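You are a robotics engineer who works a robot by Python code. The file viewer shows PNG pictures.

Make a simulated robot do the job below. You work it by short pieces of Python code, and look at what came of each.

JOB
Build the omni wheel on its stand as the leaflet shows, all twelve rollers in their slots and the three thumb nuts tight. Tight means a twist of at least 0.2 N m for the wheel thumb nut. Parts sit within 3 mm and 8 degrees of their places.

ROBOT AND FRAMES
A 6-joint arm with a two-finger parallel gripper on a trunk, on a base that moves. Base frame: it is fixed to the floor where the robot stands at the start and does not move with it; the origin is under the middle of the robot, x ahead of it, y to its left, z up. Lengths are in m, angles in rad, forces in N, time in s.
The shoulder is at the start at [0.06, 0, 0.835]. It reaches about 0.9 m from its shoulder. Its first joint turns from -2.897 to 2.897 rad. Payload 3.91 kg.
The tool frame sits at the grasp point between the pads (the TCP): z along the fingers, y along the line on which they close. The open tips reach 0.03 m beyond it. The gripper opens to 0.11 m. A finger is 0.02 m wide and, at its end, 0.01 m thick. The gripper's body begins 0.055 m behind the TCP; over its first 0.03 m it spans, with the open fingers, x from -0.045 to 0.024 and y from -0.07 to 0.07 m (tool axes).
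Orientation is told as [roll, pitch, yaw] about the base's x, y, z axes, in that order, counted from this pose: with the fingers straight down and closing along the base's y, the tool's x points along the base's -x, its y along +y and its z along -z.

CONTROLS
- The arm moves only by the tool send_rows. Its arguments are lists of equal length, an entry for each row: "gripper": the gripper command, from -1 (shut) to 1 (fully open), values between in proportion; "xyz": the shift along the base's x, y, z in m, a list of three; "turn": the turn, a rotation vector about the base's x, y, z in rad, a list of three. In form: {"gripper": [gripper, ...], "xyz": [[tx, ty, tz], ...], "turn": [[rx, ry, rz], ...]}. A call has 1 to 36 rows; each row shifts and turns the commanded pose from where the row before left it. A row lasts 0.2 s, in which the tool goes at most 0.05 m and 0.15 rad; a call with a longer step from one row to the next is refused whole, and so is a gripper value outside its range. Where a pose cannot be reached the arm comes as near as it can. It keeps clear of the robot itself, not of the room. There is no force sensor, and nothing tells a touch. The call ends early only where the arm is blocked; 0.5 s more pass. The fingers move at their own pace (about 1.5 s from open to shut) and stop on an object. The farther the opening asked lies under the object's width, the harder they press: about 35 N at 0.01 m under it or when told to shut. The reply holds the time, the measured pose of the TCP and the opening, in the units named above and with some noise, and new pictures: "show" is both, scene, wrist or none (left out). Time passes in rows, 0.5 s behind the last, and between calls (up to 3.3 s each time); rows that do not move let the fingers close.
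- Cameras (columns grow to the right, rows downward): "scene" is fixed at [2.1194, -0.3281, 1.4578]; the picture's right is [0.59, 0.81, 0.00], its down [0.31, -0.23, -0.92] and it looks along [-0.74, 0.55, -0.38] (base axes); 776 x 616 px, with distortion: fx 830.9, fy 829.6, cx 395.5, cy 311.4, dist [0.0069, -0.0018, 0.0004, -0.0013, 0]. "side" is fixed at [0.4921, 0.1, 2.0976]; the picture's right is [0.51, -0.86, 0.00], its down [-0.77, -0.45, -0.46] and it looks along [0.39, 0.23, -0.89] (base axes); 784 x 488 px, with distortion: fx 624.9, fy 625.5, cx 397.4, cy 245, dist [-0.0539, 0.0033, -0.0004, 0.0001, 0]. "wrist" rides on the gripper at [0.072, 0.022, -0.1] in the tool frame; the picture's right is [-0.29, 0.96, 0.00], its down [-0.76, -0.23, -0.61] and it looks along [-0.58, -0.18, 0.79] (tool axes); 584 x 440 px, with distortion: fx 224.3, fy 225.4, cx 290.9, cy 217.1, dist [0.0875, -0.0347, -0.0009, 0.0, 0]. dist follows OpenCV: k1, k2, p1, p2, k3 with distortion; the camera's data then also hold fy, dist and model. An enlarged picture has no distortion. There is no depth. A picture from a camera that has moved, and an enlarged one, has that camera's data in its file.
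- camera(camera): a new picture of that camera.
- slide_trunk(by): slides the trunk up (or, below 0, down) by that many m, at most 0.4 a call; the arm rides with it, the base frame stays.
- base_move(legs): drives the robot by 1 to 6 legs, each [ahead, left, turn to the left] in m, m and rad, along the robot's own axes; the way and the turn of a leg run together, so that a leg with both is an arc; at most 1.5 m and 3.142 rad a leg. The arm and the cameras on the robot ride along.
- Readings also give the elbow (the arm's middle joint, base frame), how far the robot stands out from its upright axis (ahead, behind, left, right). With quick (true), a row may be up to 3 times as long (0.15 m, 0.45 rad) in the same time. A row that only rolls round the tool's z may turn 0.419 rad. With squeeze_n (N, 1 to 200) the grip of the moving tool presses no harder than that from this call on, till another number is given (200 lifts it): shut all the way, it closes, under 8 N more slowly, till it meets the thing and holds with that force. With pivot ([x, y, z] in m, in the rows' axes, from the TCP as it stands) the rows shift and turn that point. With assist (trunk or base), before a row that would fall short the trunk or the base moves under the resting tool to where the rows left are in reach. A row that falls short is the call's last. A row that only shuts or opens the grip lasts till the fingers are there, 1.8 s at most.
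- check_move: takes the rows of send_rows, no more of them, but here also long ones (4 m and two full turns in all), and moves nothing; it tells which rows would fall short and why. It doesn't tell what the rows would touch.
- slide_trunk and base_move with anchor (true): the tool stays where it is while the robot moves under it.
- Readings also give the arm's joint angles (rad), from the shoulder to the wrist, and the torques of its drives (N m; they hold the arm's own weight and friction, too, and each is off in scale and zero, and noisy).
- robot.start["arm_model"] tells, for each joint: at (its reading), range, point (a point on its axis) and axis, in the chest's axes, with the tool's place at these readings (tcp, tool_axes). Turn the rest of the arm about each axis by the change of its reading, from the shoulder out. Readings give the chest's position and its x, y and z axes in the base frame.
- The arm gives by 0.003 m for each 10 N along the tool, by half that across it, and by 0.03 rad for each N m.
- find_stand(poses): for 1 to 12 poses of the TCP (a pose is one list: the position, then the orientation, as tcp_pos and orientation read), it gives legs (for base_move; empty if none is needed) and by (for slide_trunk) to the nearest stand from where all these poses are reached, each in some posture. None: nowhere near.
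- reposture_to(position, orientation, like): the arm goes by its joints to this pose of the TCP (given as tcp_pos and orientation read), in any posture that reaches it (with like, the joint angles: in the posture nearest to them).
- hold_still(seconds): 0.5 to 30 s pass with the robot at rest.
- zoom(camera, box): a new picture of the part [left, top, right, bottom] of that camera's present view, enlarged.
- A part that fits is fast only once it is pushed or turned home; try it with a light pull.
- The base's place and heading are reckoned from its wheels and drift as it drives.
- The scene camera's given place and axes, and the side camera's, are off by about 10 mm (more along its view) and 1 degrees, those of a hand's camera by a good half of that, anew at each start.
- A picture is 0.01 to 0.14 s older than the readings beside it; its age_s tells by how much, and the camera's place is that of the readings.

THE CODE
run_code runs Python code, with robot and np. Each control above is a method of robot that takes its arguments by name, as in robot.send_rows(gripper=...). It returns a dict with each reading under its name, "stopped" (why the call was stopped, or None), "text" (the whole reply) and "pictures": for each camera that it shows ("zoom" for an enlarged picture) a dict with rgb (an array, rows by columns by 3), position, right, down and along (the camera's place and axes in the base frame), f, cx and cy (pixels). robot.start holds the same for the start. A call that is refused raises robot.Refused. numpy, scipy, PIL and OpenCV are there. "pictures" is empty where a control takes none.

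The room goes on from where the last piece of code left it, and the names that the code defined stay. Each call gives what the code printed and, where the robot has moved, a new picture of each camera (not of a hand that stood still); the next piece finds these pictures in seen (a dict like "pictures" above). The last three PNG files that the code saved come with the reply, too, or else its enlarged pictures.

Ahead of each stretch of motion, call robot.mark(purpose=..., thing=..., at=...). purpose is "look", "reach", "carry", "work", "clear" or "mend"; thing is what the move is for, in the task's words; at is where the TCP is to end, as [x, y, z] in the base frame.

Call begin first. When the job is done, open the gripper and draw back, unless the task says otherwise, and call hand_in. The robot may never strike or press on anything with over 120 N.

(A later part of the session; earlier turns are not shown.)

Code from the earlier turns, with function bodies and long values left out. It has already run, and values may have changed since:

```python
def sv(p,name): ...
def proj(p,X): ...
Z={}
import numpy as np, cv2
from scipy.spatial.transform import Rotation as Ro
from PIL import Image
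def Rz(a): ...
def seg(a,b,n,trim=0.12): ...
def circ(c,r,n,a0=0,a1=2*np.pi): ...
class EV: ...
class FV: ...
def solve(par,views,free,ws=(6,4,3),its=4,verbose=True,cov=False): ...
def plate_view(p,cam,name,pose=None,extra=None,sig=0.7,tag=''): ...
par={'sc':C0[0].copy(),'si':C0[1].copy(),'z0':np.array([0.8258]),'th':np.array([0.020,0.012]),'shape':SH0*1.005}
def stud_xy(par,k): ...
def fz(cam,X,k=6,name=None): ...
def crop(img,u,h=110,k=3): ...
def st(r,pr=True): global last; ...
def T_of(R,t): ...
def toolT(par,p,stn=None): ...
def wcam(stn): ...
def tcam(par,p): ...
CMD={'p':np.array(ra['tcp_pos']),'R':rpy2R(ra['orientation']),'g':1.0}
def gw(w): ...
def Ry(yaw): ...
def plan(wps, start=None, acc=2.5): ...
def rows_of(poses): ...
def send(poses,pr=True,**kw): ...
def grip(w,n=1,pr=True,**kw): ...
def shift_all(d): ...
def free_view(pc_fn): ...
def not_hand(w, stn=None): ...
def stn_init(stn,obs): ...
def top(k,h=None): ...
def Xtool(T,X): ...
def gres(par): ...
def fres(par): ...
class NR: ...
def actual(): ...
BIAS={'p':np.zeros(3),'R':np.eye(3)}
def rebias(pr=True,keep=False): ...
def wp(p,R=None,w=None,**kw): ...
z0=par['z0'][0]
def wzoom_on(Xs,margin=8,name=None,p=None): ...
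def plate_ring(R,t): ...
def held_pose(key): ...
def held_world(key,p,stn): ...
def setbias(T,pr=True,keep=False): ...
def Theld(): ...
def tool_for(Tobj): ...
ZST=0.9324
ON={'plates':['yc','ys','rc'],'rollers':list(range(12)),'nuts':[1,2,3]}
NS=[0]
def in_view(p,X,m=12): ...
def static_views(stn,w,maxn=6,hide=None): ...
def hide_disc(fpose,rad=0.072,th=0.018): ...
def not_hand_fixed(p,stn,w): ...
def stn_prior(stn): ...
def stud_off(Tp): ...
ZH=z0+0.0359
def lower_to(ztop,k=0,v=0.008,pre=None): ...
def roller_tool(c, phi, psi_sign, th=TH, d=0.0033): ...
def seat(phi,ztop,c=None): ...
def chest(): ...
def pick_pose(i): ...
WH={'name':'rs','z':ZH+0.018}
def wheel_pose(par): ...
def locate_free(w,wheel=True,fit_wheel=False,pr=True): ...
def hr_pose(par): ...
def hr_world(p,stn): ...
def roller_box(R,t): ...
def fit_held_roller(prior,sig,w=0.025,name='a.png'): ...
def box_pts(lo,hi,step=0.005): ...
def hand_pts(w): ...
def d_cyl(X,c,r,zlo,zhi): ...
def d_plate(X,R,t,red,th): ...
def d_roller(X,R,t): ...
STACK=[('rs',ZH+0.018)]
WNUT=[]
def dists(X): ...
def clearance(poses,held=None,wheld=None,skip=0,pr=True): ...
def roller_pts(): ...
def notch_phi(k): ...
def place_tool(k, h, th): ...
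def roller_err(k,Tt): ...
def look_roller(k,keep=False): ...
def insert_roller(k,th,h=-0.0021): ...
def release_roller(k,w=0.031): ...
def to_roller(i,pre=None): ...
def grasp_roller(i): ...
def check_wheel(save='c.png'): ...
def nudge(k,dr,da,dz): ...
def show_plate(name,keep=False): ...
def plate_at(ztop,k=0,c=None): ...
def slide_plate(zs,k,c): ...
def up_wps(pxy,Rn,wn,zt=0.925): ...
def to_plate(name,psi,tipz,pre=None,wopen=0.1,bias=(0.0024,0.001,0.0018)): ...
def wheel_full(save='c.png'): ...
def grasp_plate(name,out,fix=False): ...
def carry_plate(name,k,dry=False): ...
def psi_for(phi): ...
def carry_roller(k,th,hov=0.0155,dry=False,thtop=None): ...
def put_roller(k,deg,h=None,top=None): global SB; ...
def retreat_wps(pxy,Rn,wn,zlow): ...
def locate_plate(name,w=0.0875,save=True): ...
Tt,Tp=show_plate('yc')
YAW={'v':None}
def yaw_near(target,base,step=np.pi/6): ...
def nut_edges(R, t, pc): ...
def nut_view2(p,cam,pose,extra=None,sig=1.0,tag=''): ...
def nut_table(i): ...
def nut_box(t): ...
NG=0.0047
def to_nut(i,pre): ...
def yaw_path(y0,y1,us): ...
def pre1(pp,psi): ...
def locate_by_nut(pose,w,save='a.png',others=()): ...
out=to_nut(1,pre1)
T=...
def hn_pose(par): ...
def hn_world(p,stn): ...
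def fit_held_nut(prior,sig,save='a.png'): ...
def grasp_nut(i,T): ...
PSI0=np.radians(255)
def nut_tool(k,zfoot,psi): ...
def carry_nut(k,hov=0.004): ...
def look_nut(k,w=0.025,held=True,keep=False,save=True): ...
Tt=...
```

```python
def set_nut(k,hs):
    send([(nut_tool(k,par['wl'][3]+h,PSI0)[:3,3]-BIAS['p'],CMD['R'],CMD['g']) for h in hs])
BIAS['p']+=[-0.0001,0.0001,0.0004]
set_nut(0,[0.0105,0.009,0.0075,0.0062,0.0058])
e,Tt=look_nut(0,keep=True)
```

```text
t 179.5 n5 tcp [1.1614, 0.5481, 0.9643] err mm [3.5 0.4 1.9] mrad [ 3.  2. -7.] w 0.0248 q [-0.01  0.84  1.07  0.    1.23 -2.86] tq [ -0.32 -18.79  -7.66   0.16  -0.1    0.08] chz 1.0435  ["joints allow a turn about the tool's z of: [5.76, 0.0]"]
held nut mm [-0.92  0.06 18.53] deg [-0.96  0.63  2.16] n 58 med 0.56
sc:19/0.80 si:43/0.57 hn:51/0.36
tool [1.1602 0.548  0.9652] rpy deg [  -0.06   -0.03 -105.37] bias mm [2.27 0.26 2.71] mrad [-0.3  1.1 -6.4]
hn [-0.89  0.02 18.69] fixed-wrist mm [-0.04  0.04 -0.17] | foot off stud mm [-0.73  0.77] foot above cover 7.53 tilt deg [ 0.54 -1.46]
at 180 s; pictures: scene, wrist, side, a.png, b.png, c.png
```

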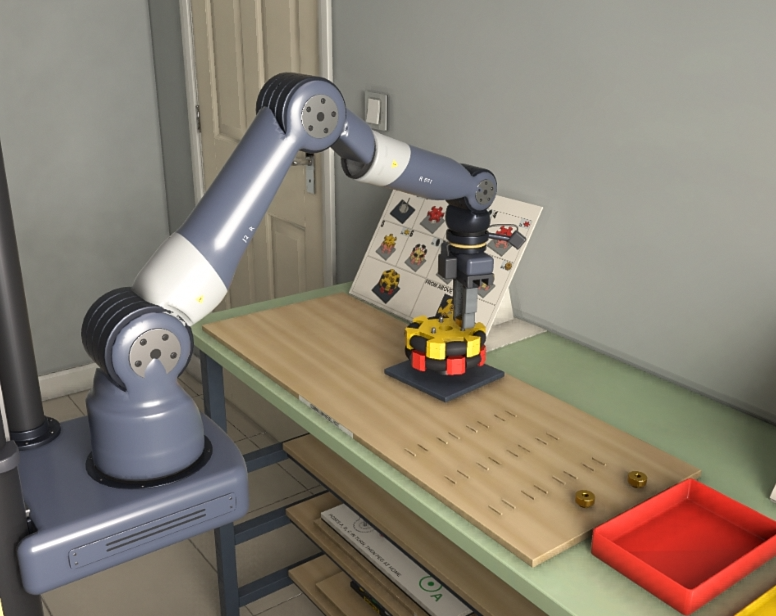

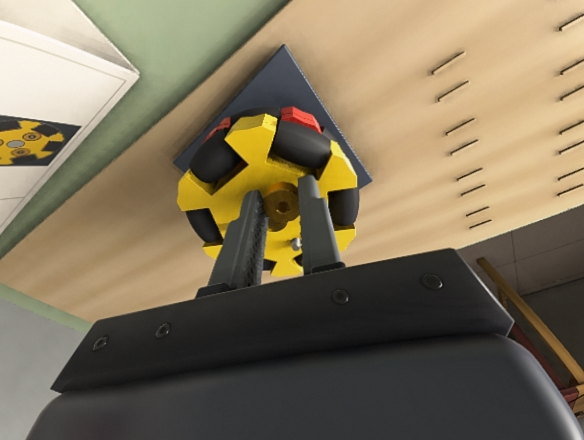

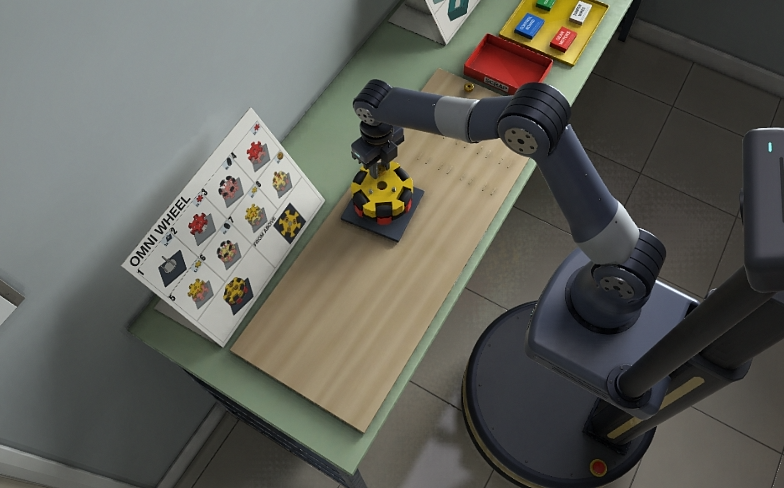

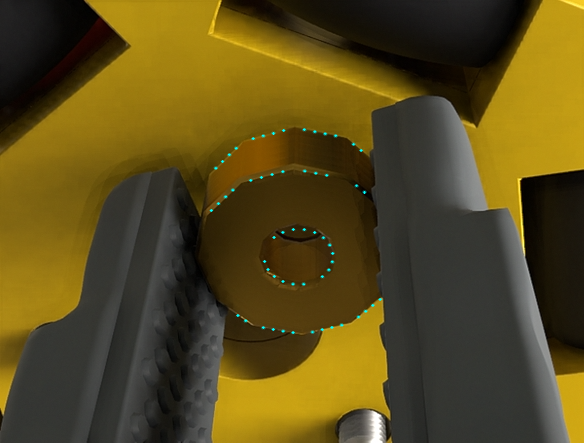

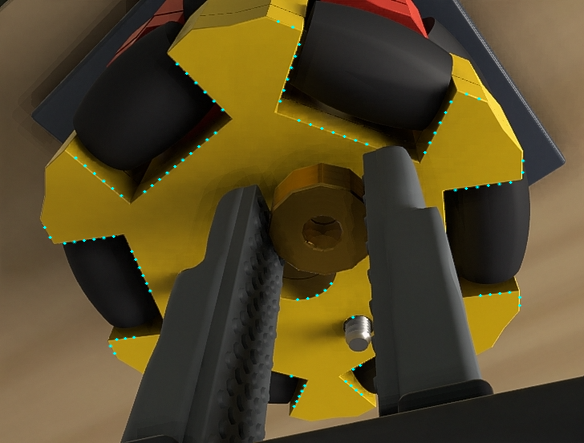

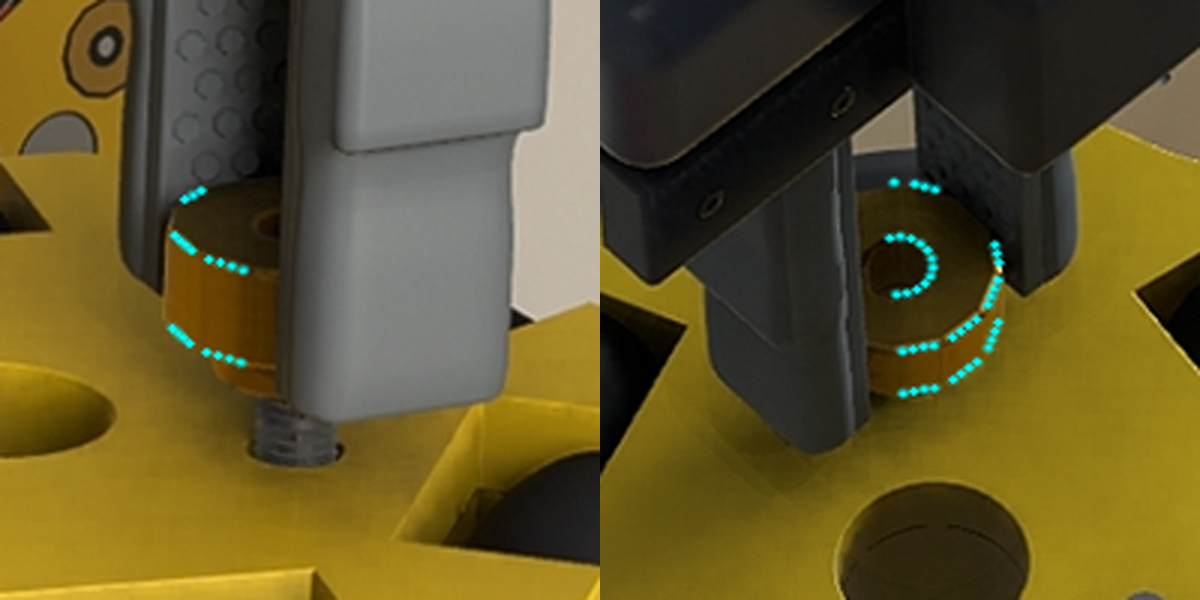

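```python
PITCH=0.0015
def turn_rows(ang,feed,shift=(0,0,0),ecc=True,step=0.40):
    # clockwise from above by ang about the nut's axis
    n=int(np.ceil(abs(ang)/step+0.6)) if abs(ang)>step else 1
    wgt=np.ones(n)
    if n>2: wgt[0]=0.7;wgt[-1]=0.7
    u=np.cumsum(wgt)/wgt.sum(); e=np.r_[par['hn'][:2],0]*(1 if ecc else 0); e[1]=0
    c=CMD['p']+CMD['R']@e; rows=[]
    for j,x in enumerate(u):
        R=Rz(-ang*x)@CMD['R']; rows.append((c-R@e+np.array(shift)*min(1,(j+1)/2)-[0,0,feed*x],R,CMD['g']))
    return rows
def turn(ang,feed,shift=(0,0,0),ecc=True,step=0.40,**kw):
    r=send(turn_rows(ang,feed,shift,ecc,step),**kw); YAW['v']-=ang; return r
robot.mark(purpose='work',thing='thumb nut',at=[float(x) for x in nut_tool(0,par['wl'][3],PSI0)[:3,3]])
send([(CMD['p']+np.array([0.0005,-0.0004,-0.0002]),CMD['R'],CMD['g'])],pr=False)
try:
    turn(np.radians(165),0.0007,step=0.3)
except robot.Refused as ex_:
    print('refused',ex_); turn(np.radians(165),0.0007,step=0.3,quick=True)
e,Tt=look_nut(0,keep=True)
```

```text
t 179.9 n1 tcp [1.1595, 0.5486, 0.9626] err mm [1.1 1.3 0.4] mrad [ 3.  2. -7.] w 0.0248 q [-0.01  0.84  1.08  0.    1.23 -2.86] tq [ -1.3  -19.7   -7.27   0.09  -0.08   0.17] chz 1.0434  ["joints allow a turn about the tool's z of: [5.76, 0.0]"]
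t 182.5 n11 tcp [1.1608, 0.5454, 0.9617] err mm [ 2.6 -0.1  0.2] mrad [-4. -3.  0.] w 0.0248 q [-0.01  0.84  1.08 -0.    1.23  0.02] tq [ -0.38 -20.04  -7.1    0.21   0.2    0.15] chz 1.0435  ["joints allow a turn about the tool's z of: [2.967, -2.967]"]
held nut mm [-0.67  0.02 18.84] deg [-0.41  0.59  0.98] n 61 med 0.43
sc:36/0.72 si:25/0.57 hn:53/0.27
tool [1.1603 0.5462 0.9626] rpy deg [-0.22  0.28 89.88] bias mm [2.08 0.67 1.05] mrad [-4.9 -3.9 -2.2]
hn [-0.62  0.01 18.79] fixed-wrist mm [ 0.01 -0.04  0.05] | foot off stud mm [-0.09 -0.26] foot above cover 4.87 tilt deg [-0.45  1.18]
at 183 s; pictures: scene, wrist, side, a.png, b.png, c.png
```

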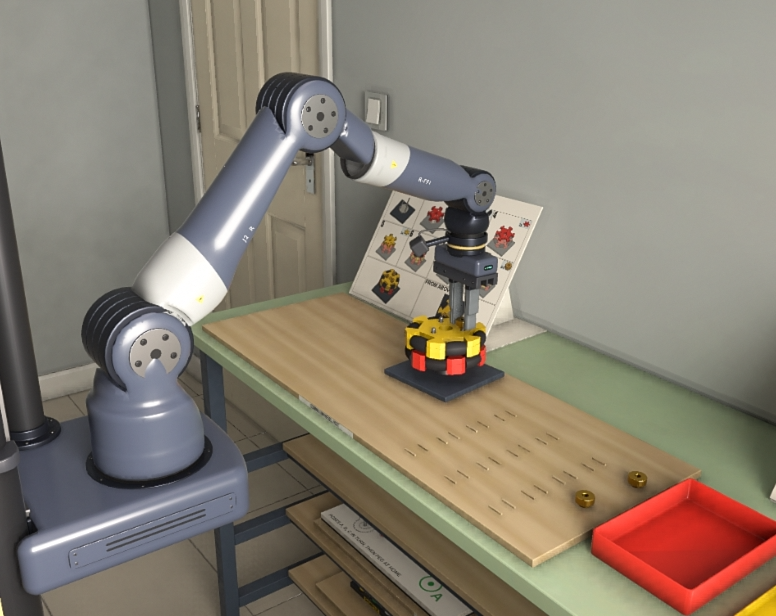

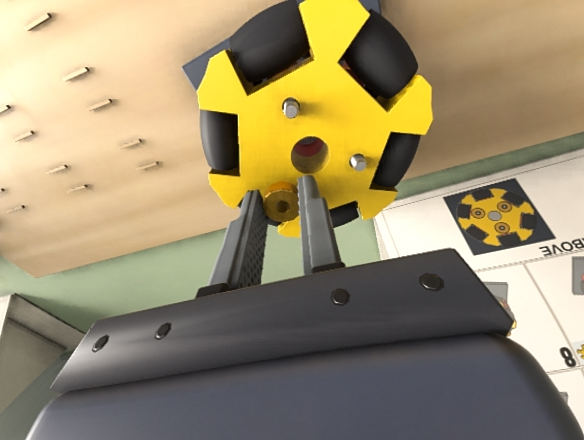

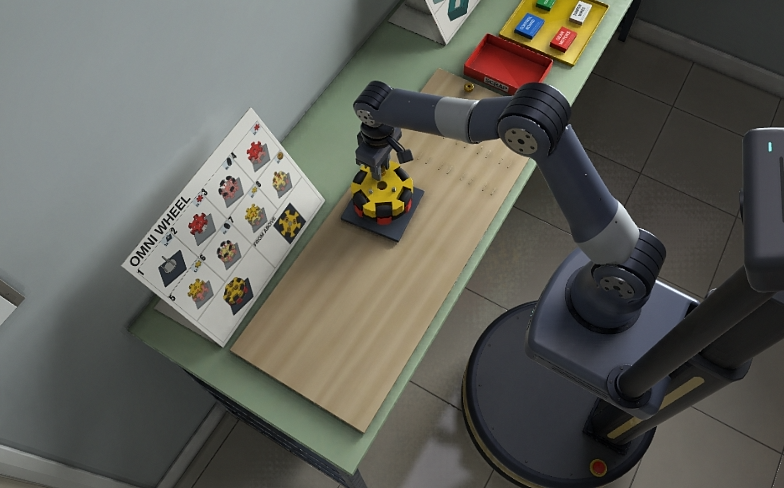

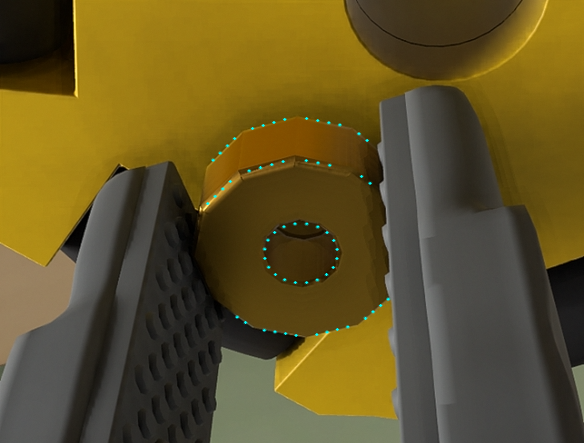

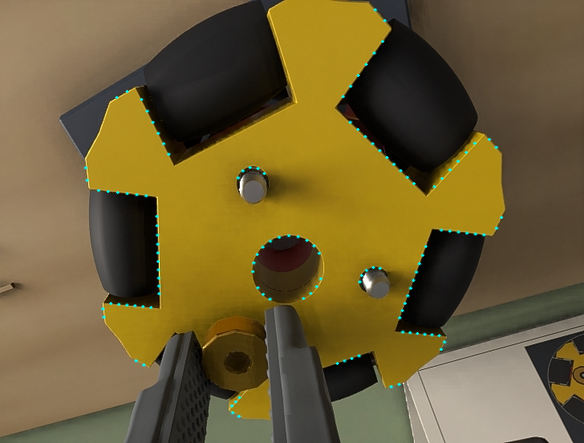

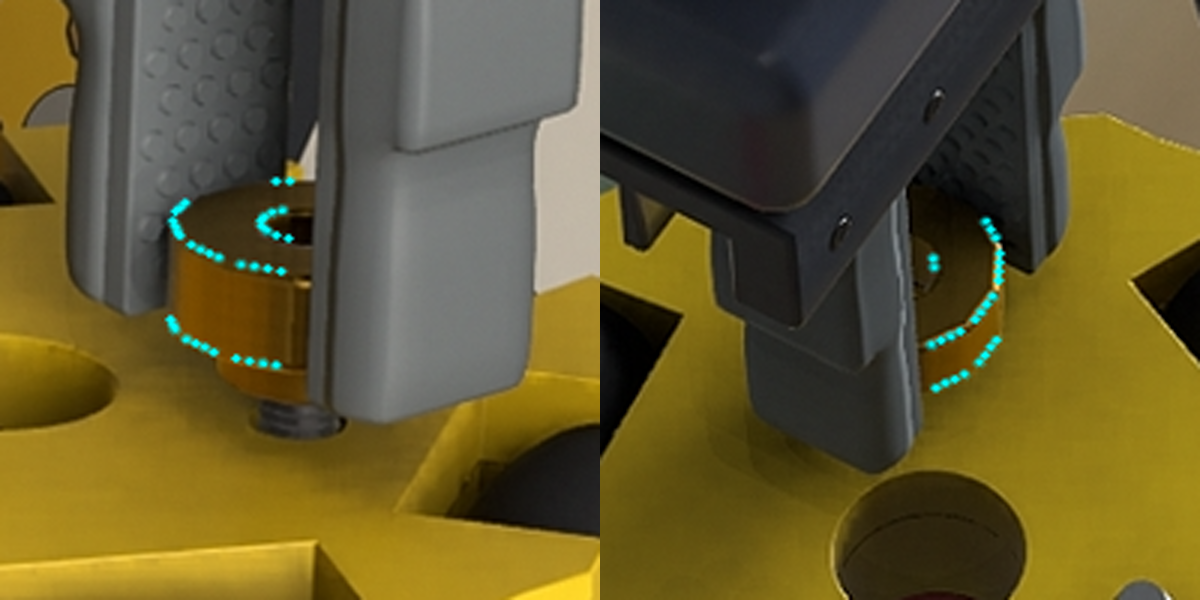

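```python
turn(np.radians(165),0.0007,shift=(0,0,-0.0008),step=0.4)
e,Tt=look_nut(0,keep=True)
```

```text
t 184.5 n8 tcp [1.1598, 0.5489, 0.9624] err mm [1.7 2.1 2.4] mrad [ 6.  4. -1.] w 0.0248 q [-0.01  0.84  1.08  0.    1.22  2.89] tq [ -1.28 -18.36  -6.36   0.24   0.21   0.06] chz 1.0435  ["joints allow a turn about the tool's z of: [0.0, -5.76]"]
held nut mm [-0.81  0.06 18.82] deg [-0.51  0.06  2.2 ] n 62 med 0.56
sc:46/0.39 si:5/0.67 hn:55/0.60
tool [1.1606 0.5474 0.9621] rpy deg [ -0.11   0.27 -75.06] bias mm [2.54 0.68 2.09] mrad [ 4.   3.  -1.1]
hn [-0.9  -0.03 19.02] fixed-wrist mm [-0.07 -0.12 -0.2 ] | foot off stud mm [0.1  0.51] foot above cover 4.19 tilt deg [ 0.28 -2.15]
at 185 s; pictures: scene, wrist, side, a.png, b.png, c.png
```

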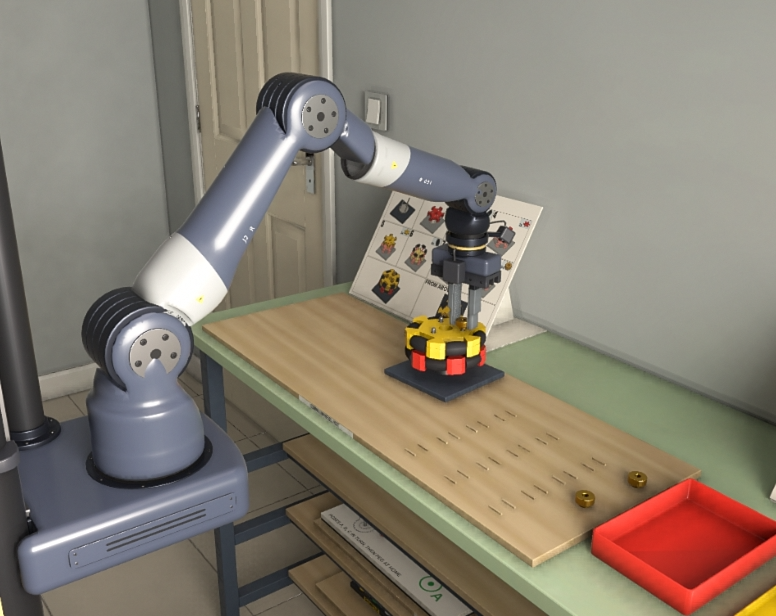

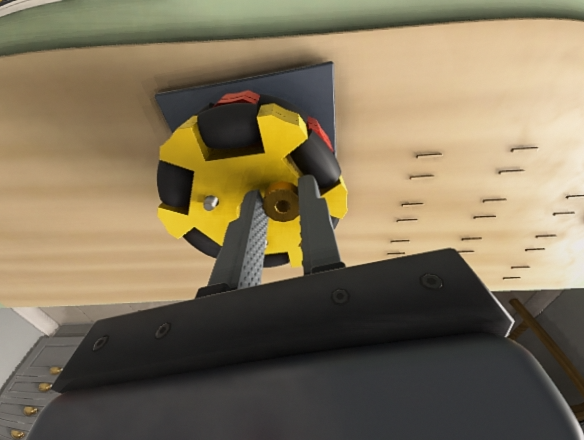

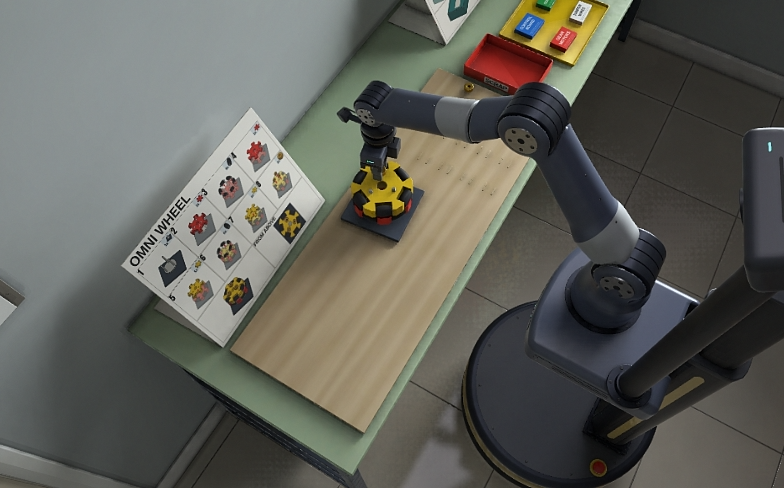

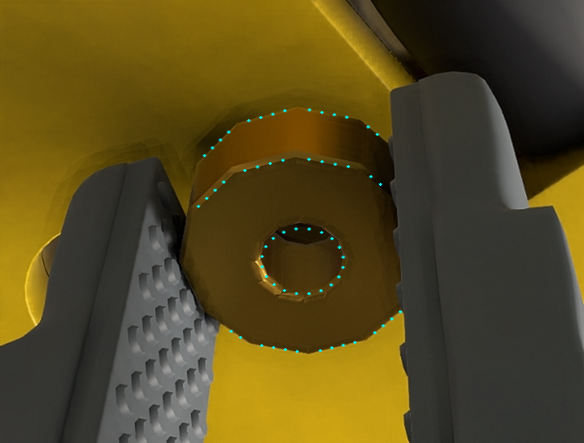

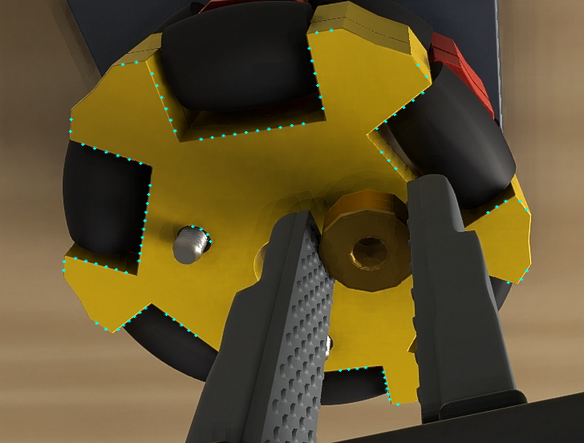

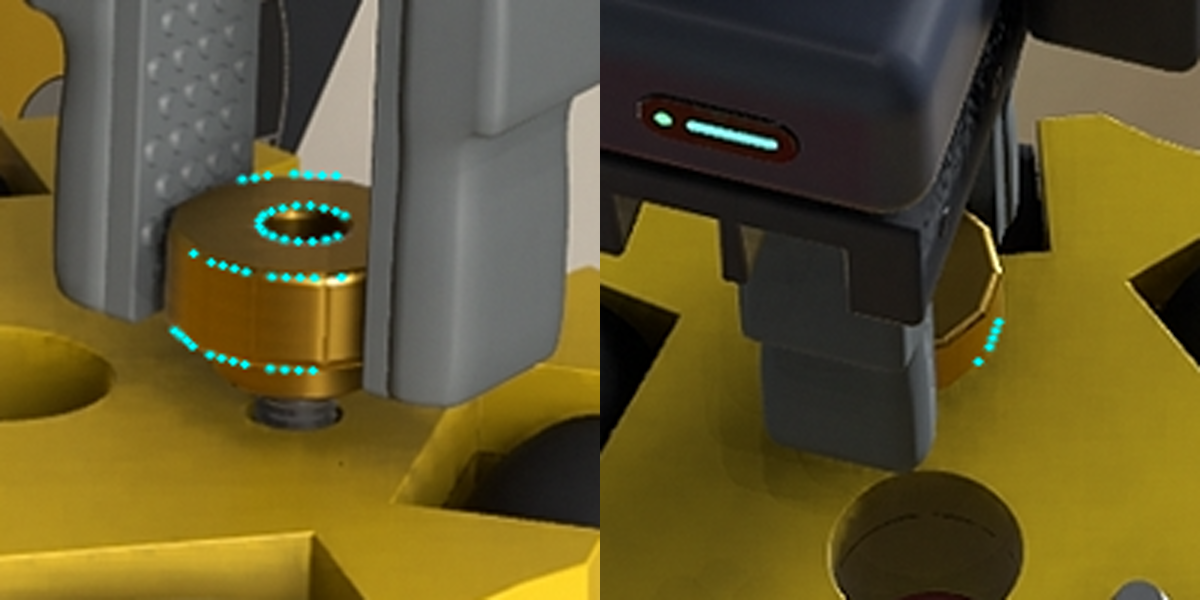

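```python
NF={}
def nut_height(k,h0,w=0.025,save=None,pr=True):
    # nut upright on stud k: foot height above the cover, from the fixed cameras
    p=robot.camera(camera='wrist')['pictures']['wrist']; s=stud_xy(par,k)
    par['nw']=np.array([s[0],s[1],par['wl'][3]+h0+0.015,YAW['v']]); pose=lambda par:(Rz(par['nw'][3]),par['nw'][:3].copy()); a0=par['nw'].copy()
    vf=[nut_view2(fz(c,a0[:3]),c[:2],pose,not_hand_fixed(p,None,w) if w else None,sig=0.6,tag=c[:2]) for c in('scene','side')]
    solve(par,vf+[FV(lambda par:(par['nw']-a0)/[.0001,.0001,.002,.03])],['nw'],ws=(5,3,2),verbose=False)
    h=par['nw'][2]-0.015-par['wl'][3]; n=[(np.abs(v.res(par))<1.5).sum() for v in vf]
    if pr: print('nut %d foot above cover %.2f mm'%(k,h*1e3),'xy off',((par['nw'][:2]-a0[:2])*1e3).round(2),'yaw vs hand deg %.1f'%np.degrees(par['nw'][3]-a0[3]),'inliers',n)
    if save: Image.fromarray(np.hstack([crop(x.p['rgb'],proj(x.pc(par),par['nw'][:3]-[0,0,0.008])[0],100,3) for x in vf])).save(save)
    return h
def locate_wheel(k,h,w):
    NS[0]+=1; stn='s%d'%NS[0]; par[stn]=np.zeros(6); p=robot.camera(camera='wrist')['pictures']['wrist']; X=plate_ring(*wheel_pose(par)); nh=not_hand(w)
    cs=WNUT+[np.r_[stud_xy(par,k)[:2],par['wl'][3]+h+0.015]]
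    def ex(par,pc,X,T):
        m=nh(par,pc,X,T)
        for s in np.linspace(0.75,0.995,30):
            Y=pc['position']+(X-pc['position'])*s
            for c in cs: m&=d_cyl(Y,c,0.013,c[2]-0.015,c[2])>0.001
            for j in range(3): m&=d_cyl(Y,stud_xy(par,j),0.004,ZH,ZST)>0.0006
        return m
    v=plate_view(wzoom_on(X[in_view(p,X,0)],p=p),wcam(stn),WH['name'],wheel_pose,ex,tag='wheel')
    solve(par,[v,stn_prior(stn)],[stn],ws=(10,7,5,3,3),verbose=False); return toolT(par,p,stn)
def back_swing(k,h,ang,bias=None):
    grip(0.033,pr=False)
    tgt=np.r_[stud_xy(par,k)[:2],par['wl'][3]+h+0.0045+0.03]; b=BIAS['p'] if bias is None else np.array(bias)
    rows=turn_rows(-ang,0,ecc=False,step=0.41); n=len(rows); d=tgt-b-CMD['p']
    send([(p+d*min(1,(j+1)/6),R,g) for j,(p,R,g) in enumerate(rows)],pr=False); YAW['v']+=ang
    T=locate_wheel(k,h,0.033); setbias(T,pr=False); off=T[:3,3]-tgt; print('hand off the stud axis mm',(off*1e3).round(2),'q7',last['joint angles'][6]); return off
def regrip(off,sq=14):
    if np.abs(off[:2]).max()>0.0006: send([(CMD['p']-np.r_[off[:2],0]*0.8,CMD['R'],gw(0.030)),(CMD['p']-np.r_[off[:2],0]*0.8,CMD['R'],gw(0.0))],pr=False,squeeze_n=sq)
    else: grip(0.0,pr=False,squeeze_n=sq)
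    print('w',last['grip_width'],'tq7',last['joint torques'][6])
h=nut_height(0,0.0042)
off=back_swing(0,h,np.radians(330),bias=(0.0023,0.0005,0.001)); h=nut_height(0,h,0.033)
regrip(off)
turn(np.radians(330),PITCH*330/360,ecc=False); h=nut_height(0,h-PITCH*330/360,save='c.png')
```

```text
nut 0 foot above cover 3.90 mm xy off [0.   0.05] yaw vs hand deg 0.1 inliers [np.int64(38), np.int64(2)]
t 185.4 n1 tcp [1.1596, 0.5476, 0.9599] err mm [ 1.5  0.8 -0.1] mrad [-0.  5. -3.] w 0.0327 q [-0.01  0.84  1.09  0.    1.22  2.89] tq [ -0.04 -19.17  -7.65  -0.06   0.06   0.06] chz 1.0435  ["joints allow a turn about the tool's z of: [0.0, -5.76]"]
t 188.7 n15 tcp [1.1596, 0.5479, 0.9622] err mm [1.3 1.7 0.9] mrad [ 1. -1. -2.] w 0.0327 q [-0.01  0.84  1.09 -0.    1.22 -2.87] tq [ -0.37 -19.81  -7.19  -0.14  -0.12   0.14] chz 1.0435  ["joints allow a turn about the tool's z of: [5.76, 0.0]"]
hand off the stud axis mm [-0.66 -0.16 -0.17] q7 -2.868
nut 0 foot above cover 3.82 mm xy off [-0.06  0.1 ] yaw vs hand deg -0.3 inliers [np.int64(16), np.int64(44)]
t 189.7 n2 tcp [1.1592, 0.5464, 0.9621] err mm [0.4 0.1 0.8] mrad [ 5.  2. -2.] w 0.0248 q [-0.01  0.83  1.09  0.    1.21 -2.87] tq [ -0.58 -18.46  -6.29  -0.01   0.39   0.13] chz 1.0436  ["joints allow a turn about the tool's z of: [5.76, 0.0]"]
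w 0.0248 tq7 0.13
t 193.2 n15 tcp [1.1598, 0.5461, 0.961] err mm [ 1.  -0.2  1. ] mrad [ -2.   3. -10.] w 0.0248 q [-0.01  0.84  1.08  0.    1.22  2.9 ] tq [ -0.93 -19.89  -6.98   0.13   0.28   0.11] chz 1.0435  ["joints allow a turn about the tool's z of: [0.0, -5.76]"]
nut 0 foot above cover 2.73 mm xy off [0.01 0.05] yaw vs hand deg -0.0 inliers [np.int64(37), np.int64(6)]
at 193 s; pictures: scene, wrist, side, c.png
```

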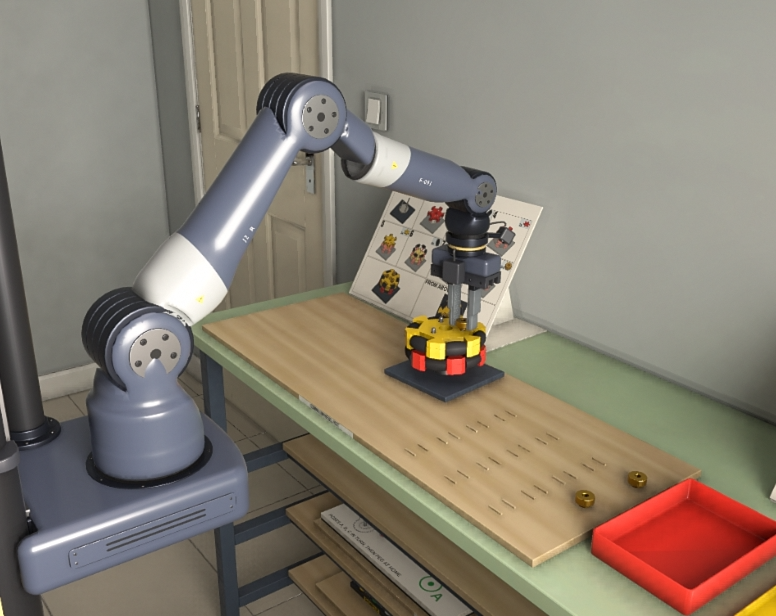

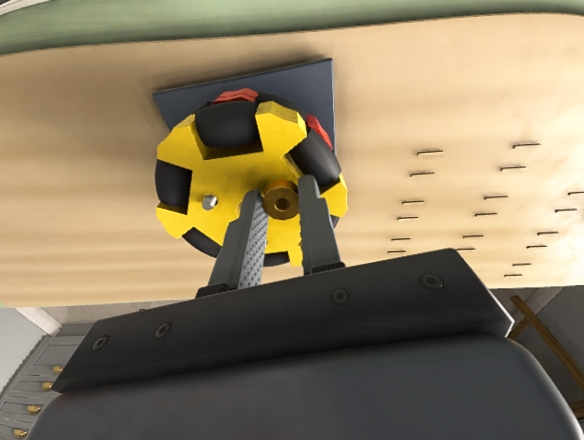

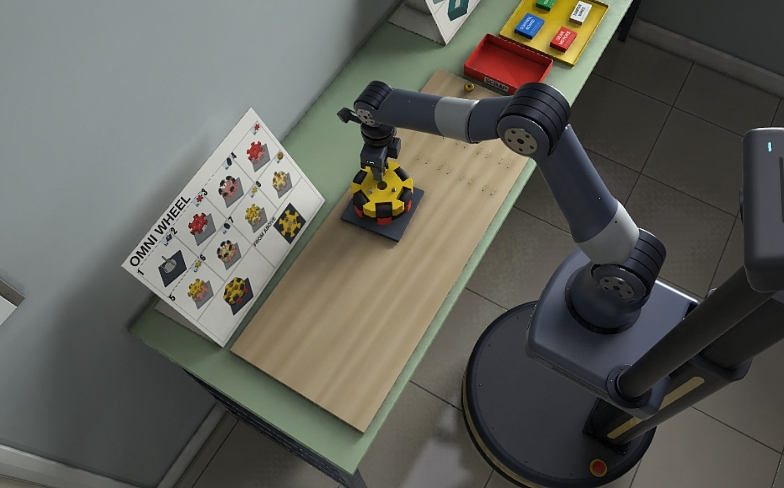

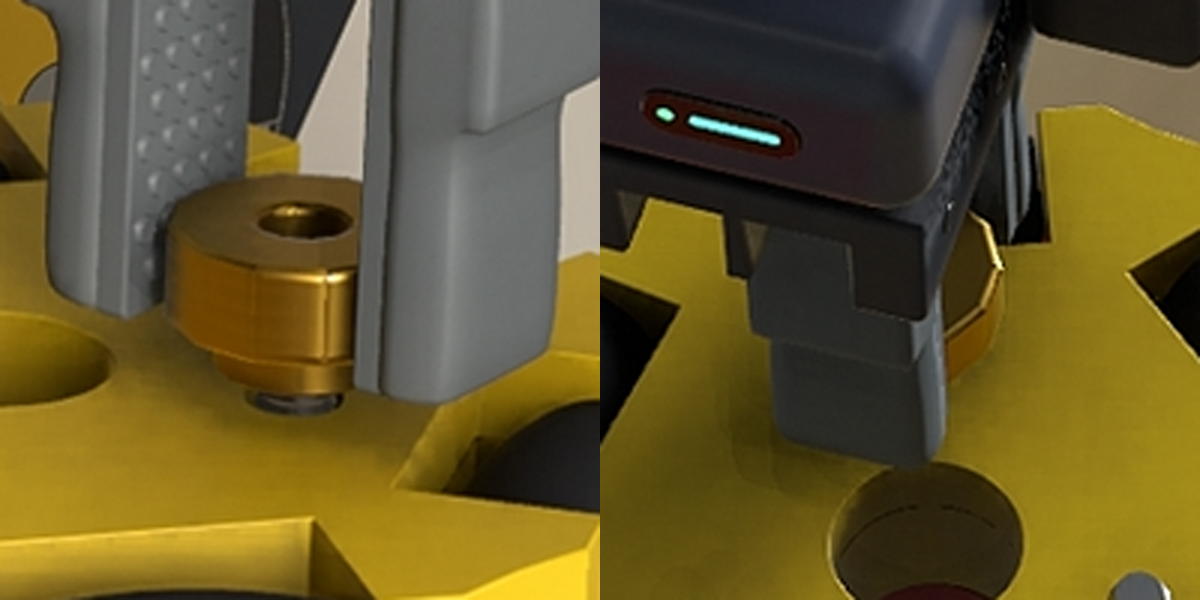

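```python
PITCH=0.00125
def regrip(off,sq=14):
    if np.abs(off[:2]).max()>0.001: send([(CMD['p']-np.r_[off[:2],0]*0.7,CMD['R'],gw(0.030)),(CMD['p']-np.r_[off[:2],0]*0.7,CMD['R'],gw(0.0))],pr=False,squeeze_n=sq)
    else: grip(0.0,pr=False,squeeze_n=sq)
    print('w',last['grip_width'],'tq7',last['joint torques'][6])
_send=send
def send(poses,pr=True,**kw):
    import io,contextlib
    if pr: return _send(poses,pr,**kw)
    b=io.StringIO()
    try:
        with contextlib.redirect_stdout(b): r=_send(poses,pr,**kw)
    except Exception: print(b.getvalue()); raise
    if 'short' in b.getvalue() or 'block' in b.getvalue(): print(b.getvalue())
    return r
BIAS['p']=np.array([0.0018,0.0005,0.001])
for s in range(2):
    off=back_swing(0,h,np.radians(330),bias=(0.0018,0.0005,0.001)); regrip(off)
    turn(np.radians(330),PITCH*330/360,ecc=False); h=nut_height(0,h-PITCH*330/360,save='c.png')
    if last['joint torques'][6]>0.22: break
```

```text
hand off the stud axis mm [-0.04 -0.28  0.14] q7 -2.873
w 0.0246 tq7 0.13
t 201.4 n15 tcp [1.1609, 0.547, 0.9579] err mm [ 2.1  0.8 -1.1] mrad [-2.  0. -8.] w 0.0246 q [-0.01  0.84  1.09  0.    1.22  2.9 ] tq [ -2.44 -19.26  -7.81   0.41   0.01   0.11] chz 1.0435  ["joints allow a turn about the tool's z of: [0.0, -5.76]"]
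nut 0 foot above cover 1.55 mm xy off [0.01 0.06] yaw vs hand deg -0.1 inliers [np.int64(38), np.int64(2)]
hand off the stud axis mm [ 0.8  -0.14  0.41] q7 -2.875
w 0.025 tq7 0.18
t 209.7 n15 tcp [1.1606, 0.5462, 0.9582] err mm [1.8 0.  0.4] mrad [ 1.  3. -9.] w 0.0244 q [-0.01  0.84  1.09  0.    1.21  2.89] tq [ -0.67 -17.95  -5.9    0.12   0.53   0.05] chz 1.0435  ["joints allow a turn about the tool's z of: [0.0, -5.76]"]
nut 0 foot above cover 0.39 mm xy off [0.   0.05] yaw vs hand deg -0.2 inliers [np.int64(36), np.int64(3)]
at 210 s; pictures: scene, wrist, side, c.png
```

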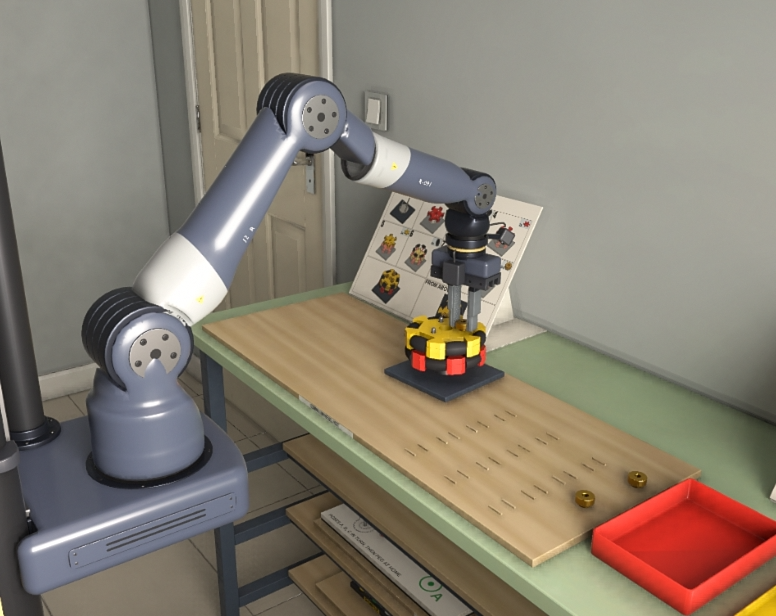

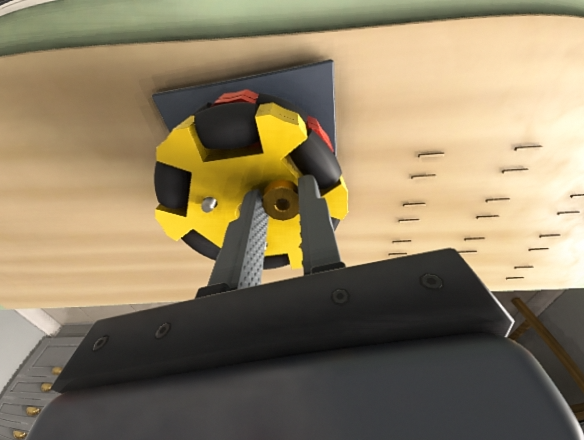

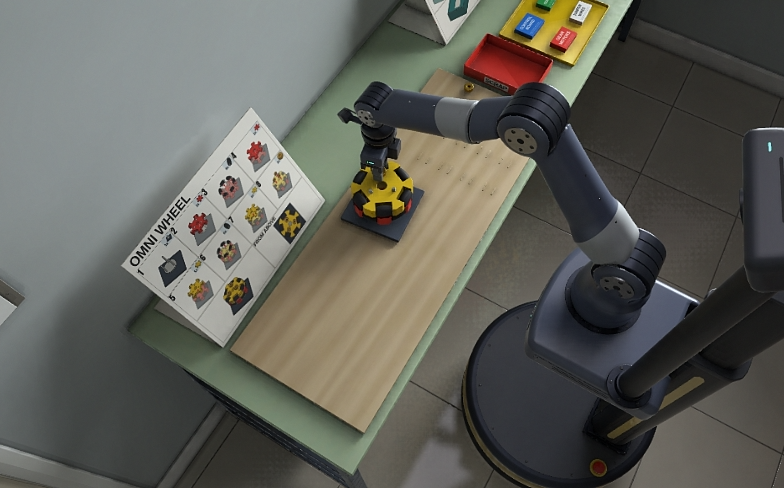

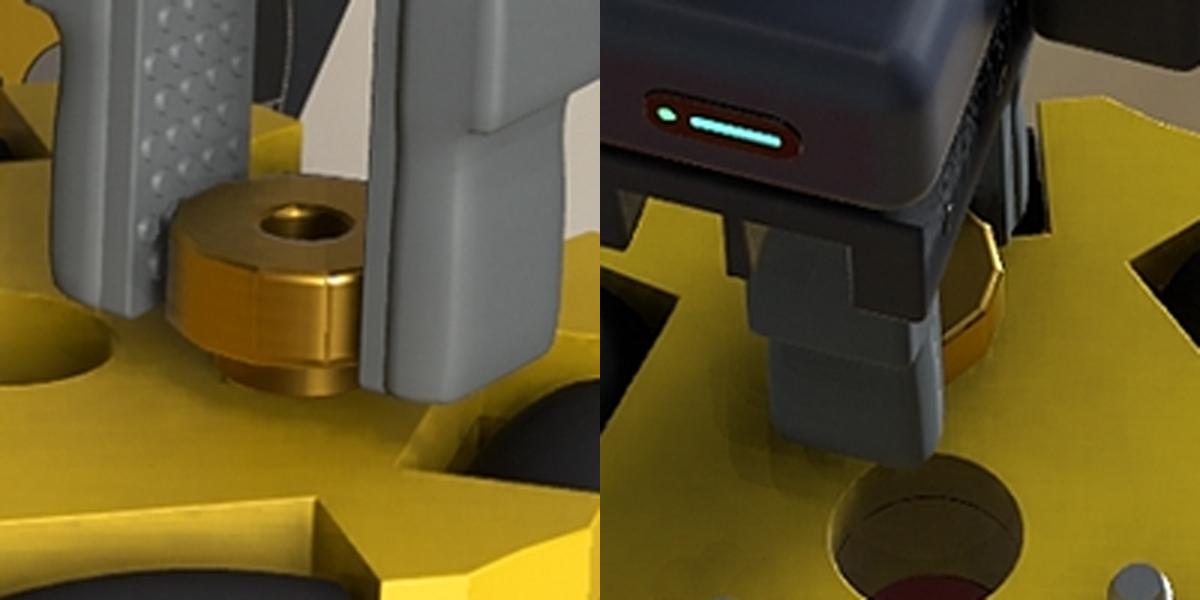

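```python
def tighten(first,step=10,limit=0.42,maxdeg=300):
    tot=0; log=[]
    r=turn(np.radians(first),PITCH*first/360,ecc=False,step=0.25,pr=False); tot=first
    while True:
        tq=r['joint torques'][6]-0.11; lag=np.degrees((r['orientation'][2]-YAW['v']+np.pi)%(2*np.pi)-np.pi)
        log.append((tot,round(tq,2),round(lag,1),r['grip_width']))
        if tq>=limit or tot>=maxdeg or r['grip_width']>0.0256: break
        s=step if tq<0.12 else 3
        r=turn(np.radians(s),PITCH*s/360,ecc=False,pr=False); tot+=s
    print(log); return tot,tq
off=back_swing(0,h,np.radians(330),bias=(0.002,0.0004,0.001)); regrip(off,22)
tot,tq=tighten(60,12,0.40,200); h=nut_height(0,0.0,save='c.png'); print(last['text'])
```

```text
hand off the stud axis mm [ 0.38 -0.61 -1.04] q7 -2.873
w 0.0246 tq7 0.14
[(60, 0.03, np.float64(-0.1), 0.0246), (72, 0.02, np.float64(-0.3), 0.0246), (84, 0.0, np.float64(-0.1), 0.0246), (96, 0.04, np.float64(-0.3), 0.0246), (108, -0.03, np.float64(-0.4), 0.0246), (120, -0.01, np.float64(-0.4), 0.0246), (132, -0.08, np.float64(-0.2), 0.0246), (144, 0.04, np.float64(0.0), 0.0246), (156, 0.14, np.float64(-0.1), 0.0246), (159, 0.12, np.float64(0.3), 0.0246), (162, 0.19, np.float64(-0.1), 0.0246), (165, 0.16, np.float64(0.3), 0.0246), (168, 0.21, np.float64(-0.0), 0.0244), (171, 0.2, np.float64(0.4), 0.0244), (174, 0.17, np.float64(0.0), 0.0244), (177, 0.16, np.float64(0.4), 0.025), (180, 0.15, np.float64(0.1), 0.0249), (183, 0.11, np.float64(0.1), 0.0253), (195, 0.04, np.float64(-0.4), 0.0248), (207, 0.22, np.float64(0.4), 0.0249)]
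nut 0 foot above cover 0.15 mm xy off [-0. -0.] yaw vs hand deg -0.0 inliers [np.int64(5), np.int64(0)]
time_s: 226.9
tcp_pos: [1.1606, 0.546, 0.9585]
orientation: [0.002, 0.006, 0.845]
grip_width: 0.0249
joint angles: [-0.01, 0.84, 0.0, 1.087, 0.005, 1.215, 0.733]
joint torques: [1.9, -20.15, 0.77, -7.92, -0.61, 0.2, 0.33]
elbow: [1.1654, 0.2429, 1.3134]
joints allow a turn about the tool's z of: [2.269, -3.665]
trunk travel left (down, up): [-0.485, 0.105]
robot x, y, heading: [1.1696, -0.0706, 1.572]
stands out: [0.672, 0.296, 0.296, 0.296]
chest position: [1.1675, -0.0683, 1.0435]
chest axes: [[0.001, 1.0, -0.0012], [-1.0, 0.001, -0.0007], [-0.0007, 0.0012, 1.0]]
at 227 s; pictures: scene, wrist, side, c.png
```

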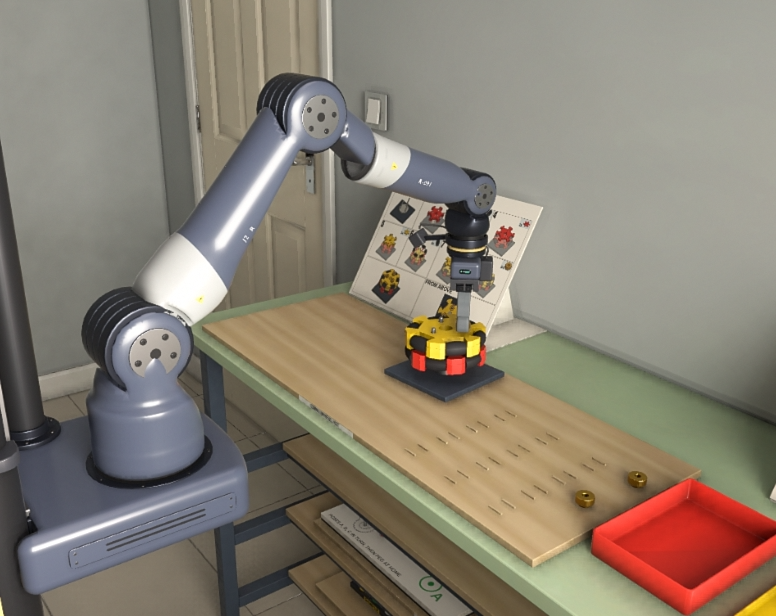

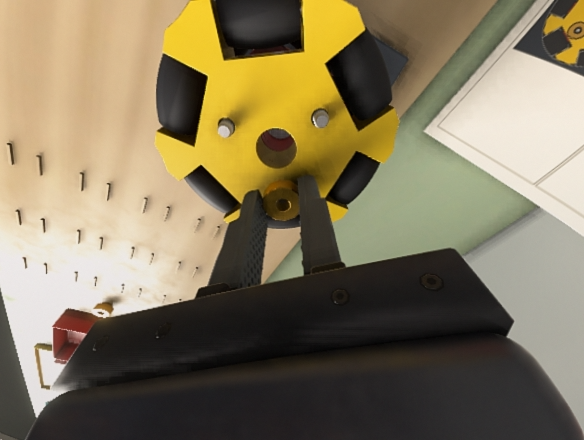

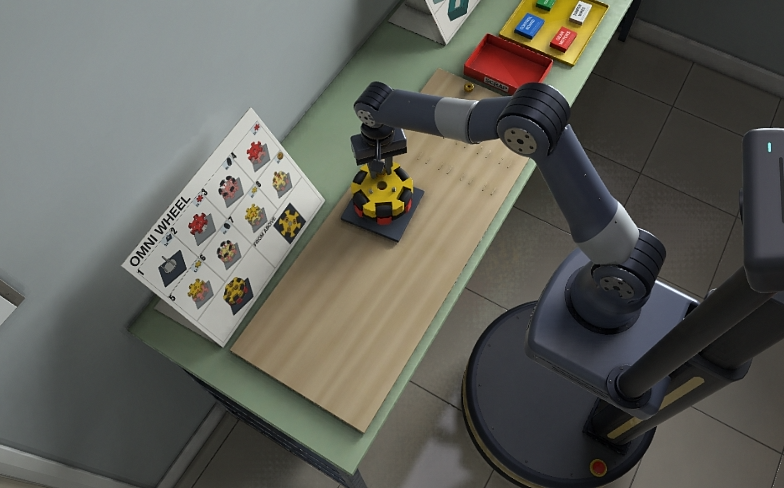

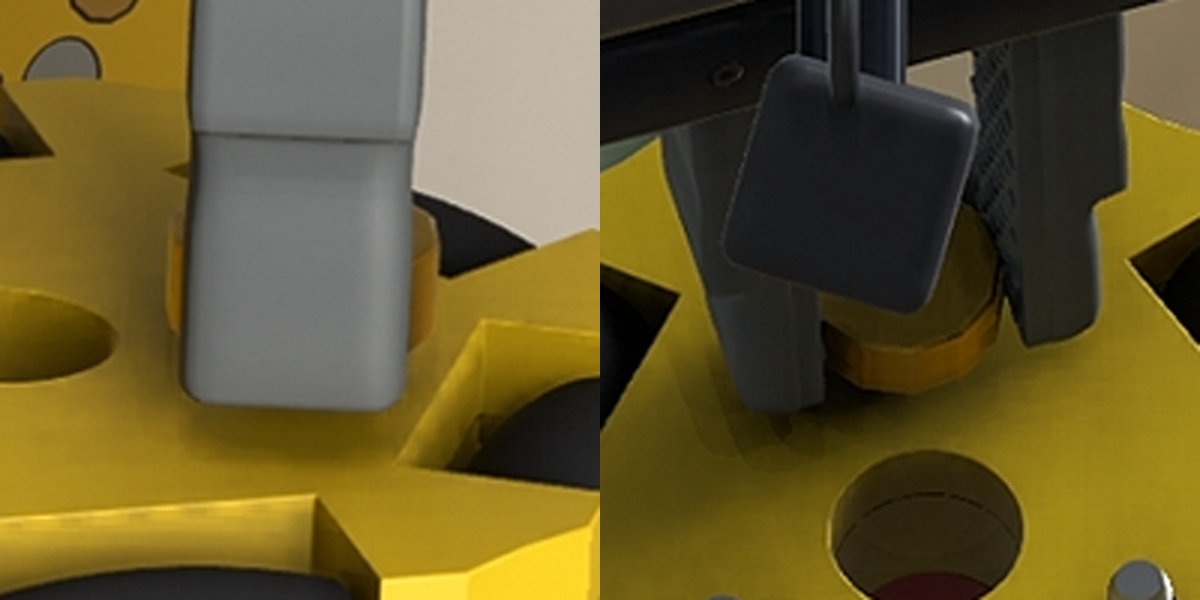

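```python
def nut_in_hand(pr=True):
    T=locate_wheel(KN,0,0.025); ex=(np.linalg.inv(T)@np.r_[stud_xy(par,KN)[:2],par['wl'][3]+0.015,1])[:3]; best=None
    p=robot.camera(camera='wrist')['pictures']['wrist']; par['hn']=np.r_[ex,0,0,0]; z=wzoom_on(nut_box(hn_world(p,None)(par)[1]),p=p)
    for a in np.radians([-10,0,10]):
        par['hn']=np.r_[ex,a,0,0]; pr0=par['hn'].copy(); v=nut_view2(z,tcam,hn_pose,lambda par,pc,X,T:np.abs(X[:,1])<0.0108)
        solve(par,[v,FV(lambda par:(par['hn']-pr0)/[.0005,.0005,.0005,.2,.003,.003])],['hn'],ws=(8,5,4,3),verbose=False); sc=(1/(1+v.res(par)**2)).sum()
        if best is None or sc>best[0]: best=(sc,par['hn'].copy())
    par['hn']=best[1]; R=T[:3,:3]@hn_pose(par)[0]; yw=np.degrees(np.arctan2(R[1,0],R[0,0]))%30
    if pr: print('nut in hand mm',(par['hn'][:3]*1e3).round(2),'turn vs hand %.1f'%((np.degrees(par['hn'][3])+15)%30-15),'world yaw mod 30: %.1f'%yw)
    sv(z,'a.png'); return yw
KN=0; nut_in_hand()
r=grip(0.0,squeeze_n=200); log=[]
for j in range(9):
    r=turn(np.radians(3),0,ecc=False,pr=False); tq=r['joint torques'][6]-0.11; lag=np.degrees((r['orientation'][2]-YAW['v']+np.pi)%(2*np.pi)-np.pi); yw=nut_in_hand(False)
    log.append((3*j+3,round(tq,2),round(float(lag),1),r['grip_width'],round(float(yw),1),round(float((np.degrees(par['hn'][3])+15)%30-15),1)))
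    if tq>0.36: break
print(log)
```

```text
nut in hand mm [ 0.11  0.18 19.73] turn vs hand 5.2 world yaw mod 30: 23.6
t 227.4 n1 tcp [1.1606, 0.546, 0.9585] err mm [ 2.  -0.3  1.4] mrad [-4. -0.  4.] w 0.0245 q [-0.01  0.84  1.08  0.    1.22  0.74] tq [  1.65 -20.22  -8.27  -0.81   0.12   0.36] chz 1.0435  ["joints allow a turn about the tool's z of: [2.269, -3.665]"]
[(3, 0.33, 0.8, 0.0245, 21.6, 5.6), (6, 0.27, 0.7, 0.0245, 20.8, 7.9), (9, 0.26, 0.2, 0.0247, 19.2, 9.8), (12, 0.21, 0.4, 0.0247, 20.4, 14.0), (15, 0.2, 0.1, 0.0247, 20.1, -13.0), (18, 0.1, -0.1, 0.0246, 19.6, -10.3), (21, -0.03, -0.1, 0.0245, 20.7, -6.3), (24, 0.02, 0.0, 0.0245, 19.8, -4.4), (27, 0.11, 0.1, 0.0244, 20.5, -0.9)]
at 232 s; pictures: scene, wrist, side, a.png
```

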